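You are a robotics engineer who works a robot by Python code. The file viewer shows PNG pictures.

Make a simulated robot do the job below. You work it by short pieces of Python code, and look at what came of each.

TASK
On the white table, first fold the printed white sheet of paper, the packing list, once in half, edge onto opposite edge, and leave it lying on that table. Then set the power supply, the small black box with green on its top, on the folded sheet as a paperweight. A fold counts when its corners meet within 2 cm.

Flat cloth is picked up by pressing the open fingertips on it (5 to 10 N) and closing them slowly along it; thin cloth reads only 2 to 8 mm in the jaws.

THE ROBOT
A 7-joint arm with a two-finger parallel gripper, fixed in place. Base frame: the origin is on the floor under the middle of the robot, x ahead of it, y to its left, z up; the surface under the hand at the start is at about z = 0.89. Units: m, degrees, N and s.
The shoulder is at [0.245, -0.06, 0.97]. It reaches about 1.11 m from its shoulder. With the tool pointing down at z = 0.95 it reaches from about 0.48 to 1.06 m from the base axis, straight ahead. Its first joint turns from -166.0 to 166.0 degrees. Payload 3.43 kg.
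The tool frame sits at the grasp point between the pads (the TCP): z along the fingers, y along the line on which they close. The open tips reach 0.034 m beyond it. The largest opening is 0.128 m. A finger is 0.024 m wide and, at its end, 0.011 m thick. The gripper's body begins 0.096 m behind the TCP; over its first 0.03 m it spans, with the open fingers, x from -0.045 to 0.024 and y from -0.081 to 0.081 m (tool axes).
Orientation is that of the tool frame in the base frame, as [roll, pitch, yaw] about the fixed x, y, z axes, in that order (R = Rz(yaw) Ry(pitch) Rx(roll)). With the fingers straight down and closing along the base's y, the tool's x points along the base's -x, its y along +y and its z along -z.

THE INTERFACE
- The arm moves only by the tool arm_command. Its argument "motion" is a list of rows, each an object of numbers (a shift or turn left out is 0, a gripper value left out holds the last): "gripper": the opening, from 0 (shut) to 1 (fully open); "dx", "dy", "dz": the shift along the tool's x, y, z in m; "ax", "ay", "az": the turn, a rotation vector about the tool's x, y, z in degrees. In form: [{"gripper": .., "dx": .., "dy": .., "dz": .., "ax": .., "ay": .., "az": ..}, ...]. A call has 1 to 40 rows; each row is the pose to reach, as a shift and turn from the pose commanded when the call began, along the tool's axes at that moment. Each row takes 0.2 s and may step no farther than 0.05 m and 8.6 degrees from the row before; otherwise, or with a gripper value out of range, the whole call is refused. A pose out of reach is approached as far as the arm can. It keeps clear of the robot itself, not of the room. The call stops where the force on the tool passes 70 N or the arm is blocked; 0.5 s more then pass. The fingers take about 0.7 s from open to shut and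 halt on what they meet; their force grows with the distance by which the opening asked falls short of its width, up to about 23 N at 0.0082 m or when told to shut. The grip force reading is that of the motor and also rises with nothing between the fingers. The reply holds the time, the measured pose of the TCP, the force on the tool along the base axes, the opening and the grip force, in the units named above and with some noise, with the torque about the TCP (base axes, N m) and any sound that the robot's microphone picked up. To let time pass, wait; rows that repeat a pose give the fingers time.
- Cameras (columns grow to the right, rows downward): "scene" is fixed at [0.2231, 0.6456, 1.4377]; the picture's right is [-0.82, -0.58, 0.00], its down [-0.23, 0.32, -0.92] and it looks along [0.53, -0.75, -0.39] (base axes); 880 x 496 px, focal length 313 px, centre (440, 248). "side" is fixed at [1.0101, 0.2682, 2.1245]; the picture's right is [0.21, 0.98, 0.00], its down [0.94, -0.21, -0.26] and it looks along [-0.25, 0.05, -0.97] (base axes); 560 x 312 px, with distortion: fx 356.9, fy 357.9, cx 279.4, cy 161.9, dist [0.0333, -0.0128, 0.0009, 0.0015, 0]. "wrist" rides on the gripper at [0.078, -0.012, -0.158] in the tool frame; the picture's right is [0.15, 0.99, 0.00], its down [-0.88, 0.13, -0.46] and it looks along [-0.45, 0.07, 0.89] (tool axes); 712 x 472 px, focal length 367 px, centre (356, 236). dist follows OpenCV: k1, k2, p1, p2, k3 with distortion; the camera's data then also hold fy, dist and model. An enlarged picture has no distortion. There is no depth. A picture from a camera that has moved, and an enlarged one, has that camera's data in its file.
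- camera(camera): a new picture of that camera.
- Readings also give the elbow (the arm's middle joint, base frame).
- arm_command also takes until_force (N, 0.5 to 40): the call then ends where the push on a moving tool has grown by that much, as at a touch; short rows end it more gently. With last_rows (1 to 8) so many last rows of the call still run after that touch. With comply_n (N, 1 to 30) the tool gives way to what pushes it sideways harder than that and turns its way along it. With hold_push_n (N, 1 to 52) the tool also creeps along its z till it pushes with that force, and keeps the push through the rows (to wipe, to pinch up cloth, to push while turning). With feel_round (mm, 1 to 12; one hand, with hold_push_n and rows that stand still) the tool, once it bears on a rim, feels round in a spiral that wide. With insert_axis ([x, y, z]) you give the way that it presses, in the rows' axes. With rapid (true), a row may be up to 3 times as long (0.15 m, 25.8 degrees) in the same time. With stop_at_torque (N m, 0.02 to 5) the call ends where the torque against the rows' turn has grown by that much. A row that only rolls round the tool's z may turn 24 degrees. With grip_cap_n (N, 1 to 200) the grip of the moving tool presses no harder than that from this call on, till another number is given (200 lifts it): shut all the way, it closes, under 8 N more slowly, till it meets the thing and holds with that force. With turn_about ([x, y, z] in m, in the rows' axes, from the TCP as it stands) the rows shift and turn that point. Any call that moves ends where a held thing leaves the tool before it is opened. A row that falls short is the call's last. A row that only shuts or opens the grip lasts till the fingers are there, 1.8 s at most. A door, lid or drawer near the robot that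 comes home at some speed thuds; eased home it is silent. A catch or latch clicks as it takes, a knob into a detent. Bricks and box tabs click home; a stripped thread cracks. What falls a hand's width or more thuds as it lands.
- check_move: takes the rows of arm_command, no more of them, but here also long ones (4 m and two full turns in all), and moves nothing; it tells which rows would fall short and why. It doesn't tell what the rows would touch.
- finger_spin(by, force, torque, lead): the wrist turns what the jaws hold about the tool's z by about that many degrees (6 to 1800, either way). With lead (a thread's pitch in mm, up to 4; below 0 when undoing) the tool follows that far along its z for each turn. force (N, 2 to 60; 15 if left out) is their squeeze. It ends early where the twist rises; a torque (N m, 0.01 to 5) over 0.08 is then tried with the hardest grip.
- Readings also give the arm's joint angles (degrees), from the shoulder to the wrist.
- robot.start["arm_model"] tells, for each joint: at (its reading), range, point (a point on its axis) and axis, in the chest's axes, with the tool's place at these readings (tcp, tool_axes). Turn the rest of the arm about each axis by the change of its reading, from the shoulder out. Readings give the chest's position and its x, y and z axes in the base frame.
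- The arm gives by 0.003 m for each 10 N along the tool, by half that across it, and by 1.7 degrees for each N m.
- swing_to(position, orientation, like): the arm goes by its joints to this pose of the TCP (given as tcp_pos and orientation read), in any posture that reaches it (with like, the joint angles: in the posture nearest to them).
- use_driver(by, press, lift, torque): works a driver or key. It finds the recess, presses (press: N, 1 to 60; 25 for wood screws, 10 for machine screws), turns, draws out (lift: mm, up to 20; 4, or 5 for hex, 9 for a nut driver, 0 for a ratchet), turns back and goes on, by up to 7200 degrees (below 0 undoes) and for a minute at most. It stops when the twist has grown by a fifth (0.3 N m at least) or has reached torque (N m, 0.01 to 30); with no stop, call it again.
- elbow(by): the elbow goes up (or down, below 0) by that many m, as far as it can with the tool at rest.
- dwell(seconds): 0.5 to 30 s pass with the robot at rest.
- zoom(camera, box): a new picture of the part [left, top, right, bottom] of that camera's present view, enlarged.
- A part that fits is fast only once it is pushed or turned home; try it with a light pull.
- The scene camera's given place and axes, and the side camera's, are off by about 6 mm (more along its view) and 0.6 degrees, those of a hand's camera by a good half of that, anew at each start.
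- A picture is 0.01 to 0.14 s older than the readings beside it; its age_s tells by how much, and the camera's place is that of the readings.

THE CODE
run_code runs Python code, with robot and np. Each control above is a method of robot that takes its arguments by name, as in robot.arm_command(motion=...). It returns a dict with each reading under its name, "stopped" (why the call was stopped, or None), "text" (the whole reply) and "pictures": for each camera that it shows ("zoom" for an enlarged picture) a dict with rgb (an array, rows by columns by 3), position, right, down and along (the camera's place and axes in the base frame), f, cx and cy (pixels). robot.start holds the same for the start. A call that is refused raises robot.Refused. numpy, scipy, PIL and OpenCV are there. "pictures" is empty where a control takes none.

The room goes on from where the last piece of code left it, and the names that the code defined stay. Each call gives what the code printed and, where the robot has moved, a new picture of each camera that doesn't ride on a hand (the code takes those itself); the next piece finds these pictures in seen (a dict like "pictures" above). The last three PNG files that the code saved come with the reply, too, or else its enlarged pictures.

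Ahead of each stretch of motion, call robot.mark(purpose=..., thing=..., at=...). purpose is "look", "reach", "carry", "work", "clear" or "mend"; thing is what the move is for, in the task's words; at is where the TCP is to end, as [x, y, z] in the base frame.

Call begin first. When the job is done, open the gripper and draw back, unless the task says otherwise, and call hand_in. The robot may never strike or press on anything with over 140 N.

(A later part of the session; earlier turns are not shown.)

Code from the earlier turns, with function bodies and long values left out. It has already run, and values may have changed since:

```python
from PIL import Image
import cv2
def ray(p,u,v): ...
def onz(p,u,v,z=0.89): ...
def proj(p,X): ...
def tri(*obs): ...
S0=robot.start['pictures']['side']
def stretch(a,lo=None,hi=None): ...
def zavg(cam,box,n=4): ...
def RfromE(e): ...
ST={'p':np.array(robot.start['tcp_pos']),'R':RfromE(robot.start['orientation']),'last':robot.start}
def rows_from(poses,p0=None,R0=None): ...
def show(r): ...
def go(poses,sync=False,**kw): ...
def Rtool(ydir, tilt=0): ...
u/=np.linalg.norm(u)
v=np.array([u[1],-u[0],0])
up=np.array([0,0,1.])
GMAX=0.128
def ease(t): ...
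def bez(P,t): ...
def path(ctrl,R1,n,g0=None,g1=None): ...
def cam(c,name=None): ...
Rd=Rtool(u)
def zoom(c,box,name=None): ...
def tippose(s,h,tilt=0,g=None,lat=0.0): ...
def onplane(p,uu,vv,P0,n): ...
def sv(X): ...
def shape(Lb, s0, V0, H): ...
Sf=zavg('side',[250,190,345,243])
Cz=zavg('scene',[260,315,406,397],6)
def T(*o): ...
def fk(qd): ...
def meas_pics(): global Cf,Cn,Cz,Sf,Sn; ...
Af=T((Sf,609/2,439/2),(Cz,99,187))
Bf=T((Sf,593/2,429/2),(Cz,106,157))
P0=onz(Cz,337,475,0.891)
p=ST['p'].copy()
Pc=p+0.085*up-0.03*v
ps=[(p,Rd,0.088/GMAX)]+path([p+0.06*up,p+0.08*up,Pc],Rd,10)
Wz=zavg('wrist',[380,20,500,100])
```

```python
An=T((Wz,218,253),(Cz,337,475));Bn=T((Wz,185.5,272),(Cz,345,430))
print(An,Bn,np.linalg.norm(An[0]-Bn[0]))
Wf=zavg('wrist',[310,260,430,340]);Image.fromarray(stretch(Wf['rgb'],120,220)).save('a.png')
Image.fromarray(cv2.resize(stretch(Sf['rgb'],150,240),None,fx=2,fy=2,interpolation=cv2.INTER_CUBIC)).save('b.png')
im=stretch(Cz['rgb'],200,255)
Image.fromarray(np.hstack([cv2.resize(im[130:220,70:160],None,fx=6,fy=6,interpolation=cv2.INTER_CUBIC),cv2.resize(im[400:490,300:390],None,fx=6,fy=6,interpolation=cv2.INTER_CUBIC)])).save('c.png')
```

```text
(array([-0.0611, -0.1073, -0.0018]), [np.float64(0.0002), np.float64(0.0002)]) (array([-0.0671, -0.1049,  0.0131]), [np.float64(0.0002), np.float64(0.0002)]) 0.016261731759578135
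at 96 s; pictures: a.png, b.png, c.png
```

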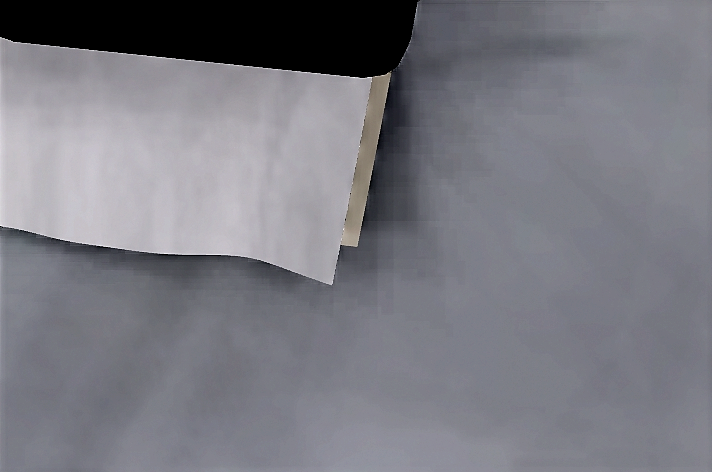

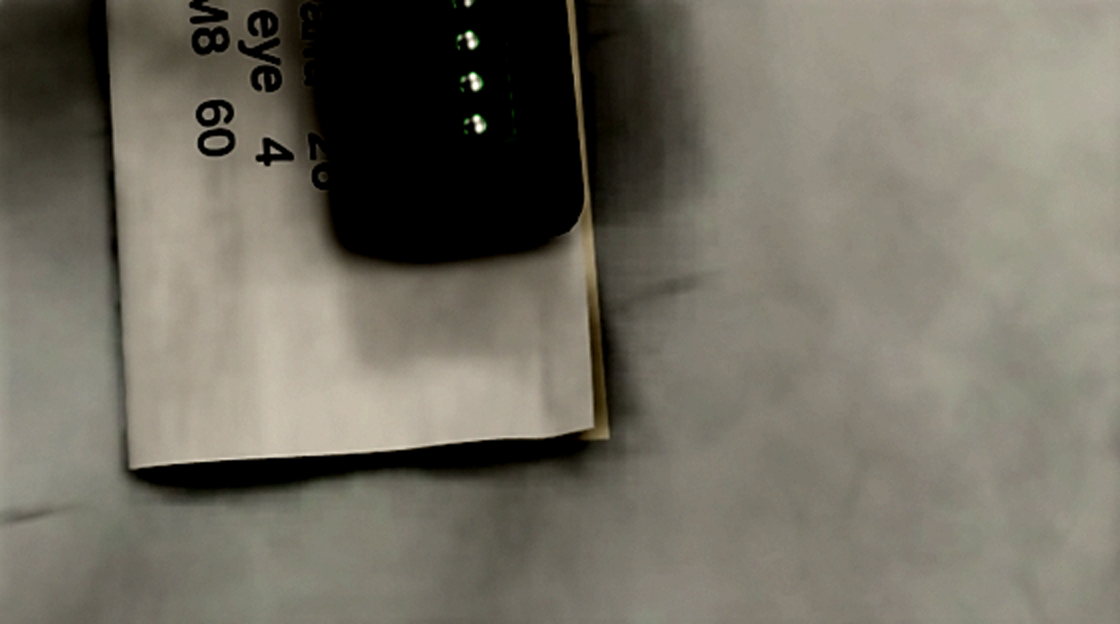

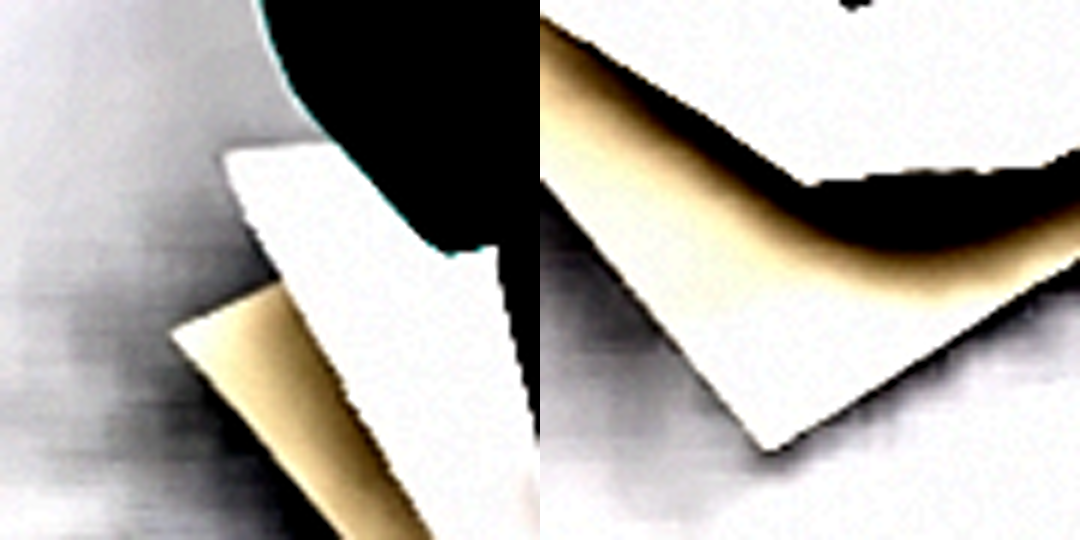

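```python
Af=T((Sf,609/2,438/2),(Cz,98.3,185.5));Bf=T((Sf,593/2,428/2),(Cz,107,155.5))
print(Af,Bf,np.linalg.norm(Af[0]-Bf[0]))
Af=T((Sf,609/2,438/2),(Wf,358,247));Bf=T((Sf,593/2,428/2),(Wf,332,285))
print(Af,Bf,np.linalg.norm(Af[0]-Bf[0]))
S1=cam('side')
Image.fromarray(np.vstack([S0['rgb'],S1['rgb']])).save('a.png')
zoom('scene',[240,290,420,410],'b.png');
```

```text
(array([-0.0608,  0.1006,  0.0053]), [np.float64(0.0028), np.float64(0.0028)]) (array([-0.0661,  0.0985,  0.0191]), [np.float64(0.0027), np.float64(0.0027)]) 0.014899424743201507
(array([-0.063 ,  0.1005,  0.0149]), [np.float64(0.0012), np.float64(0.0012)]) (array([-0.0681,  0.0984,  0.0282]), [np.float64(0.0013), np.float64(0.0013)]) 0.014359926632439988
at 96 s; pictures: a.png, b.png
```

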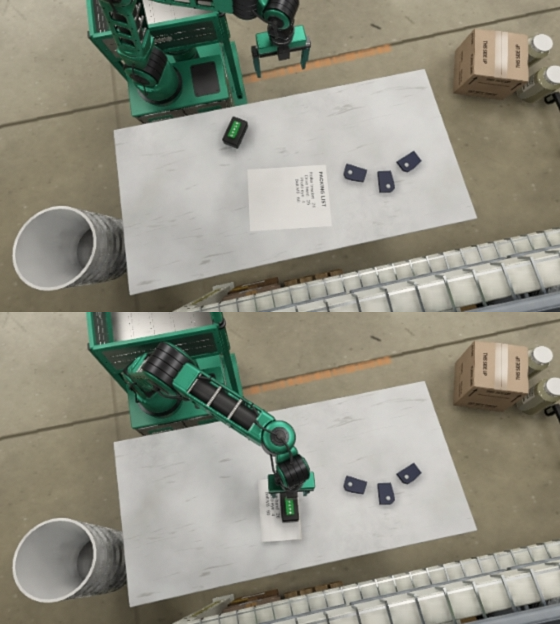

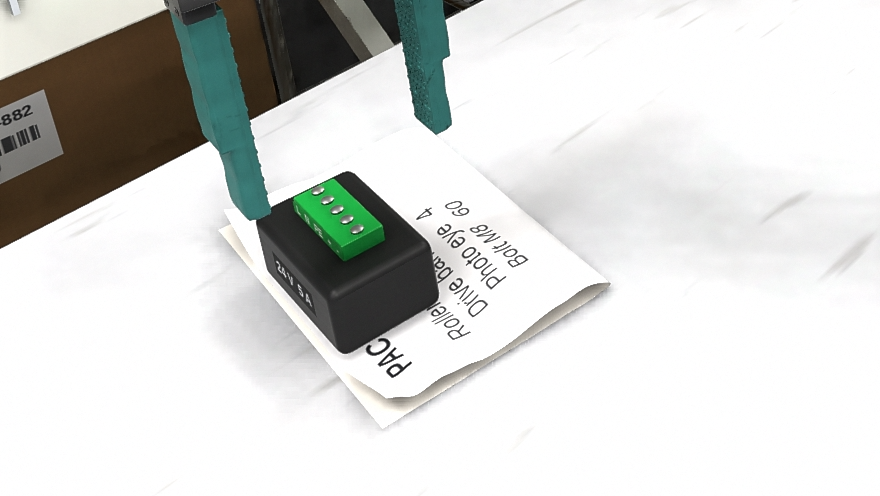

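```python
Pc=ST['p']+0.09*up-0.06*v
robot.mark(purpose='clear',thing='power supply',at=Pc.tolist())
r=go(path([Pc],Rd,7,0.088/GMAX,1.0),sync=True)
cam('wrist','w.png')
Cz2=zavg('scene',[260,315,406,397],4);Image.fromarray(Cz2['rgb']).save('b.png')
```

```text
{'stopped': None, 'time_s': 98.0, 'tcp_pos': [0.7349, 0.3608, 1.1216], 'orientation': [-179.9, -0.1, 171.4], 'force': [-0.8, 0.2, -0.7], 'ft_torque': [0.01, 0.01, -0.02], 'opening': 0.1258, 'grasp_force': 0.1, 'joint angles': [-43.7, 25.9, 3.6, 67.1, 32.3, 86.0, 23.3]}
at 98 s; pictures: scene, side, w.png, b.png
```

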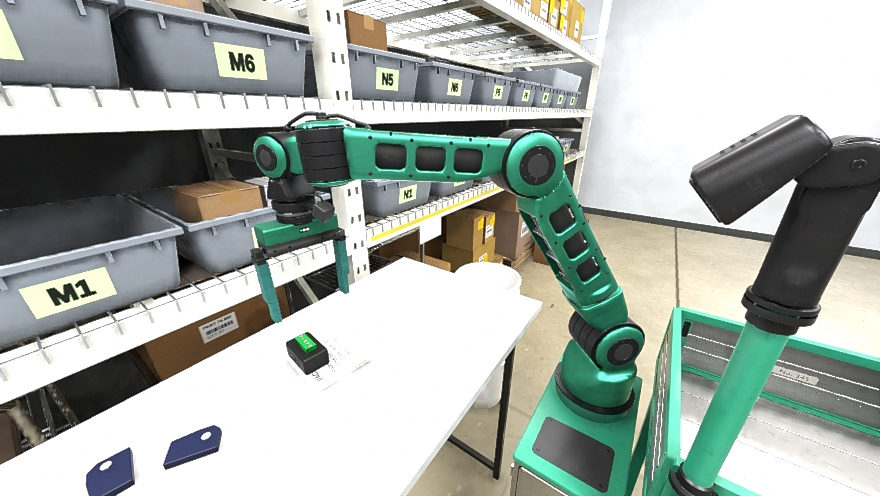

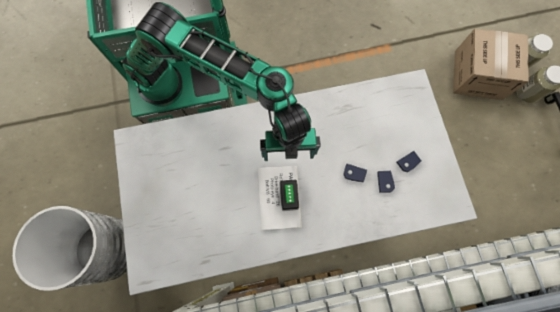

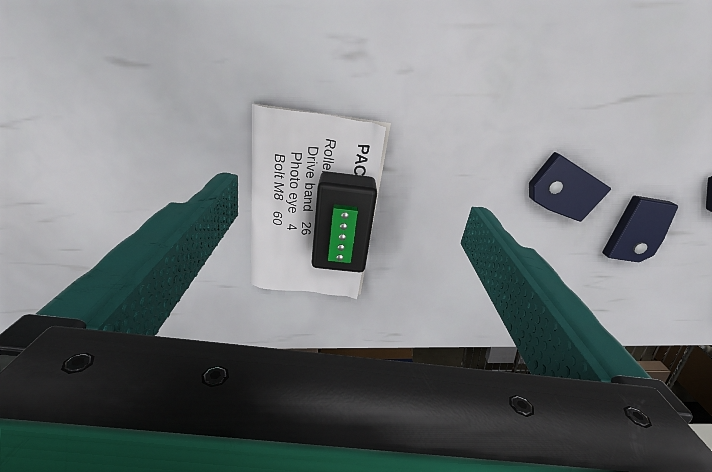

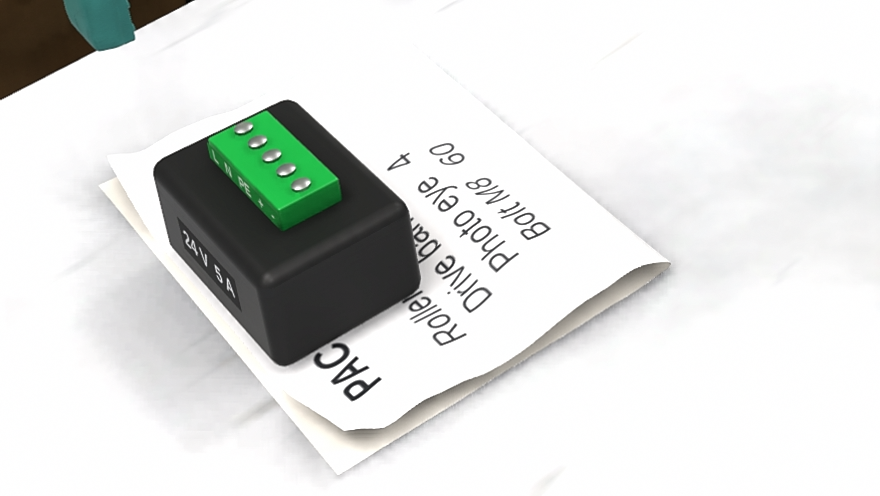

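Request:
hand_in()

```text
Handed in.
```

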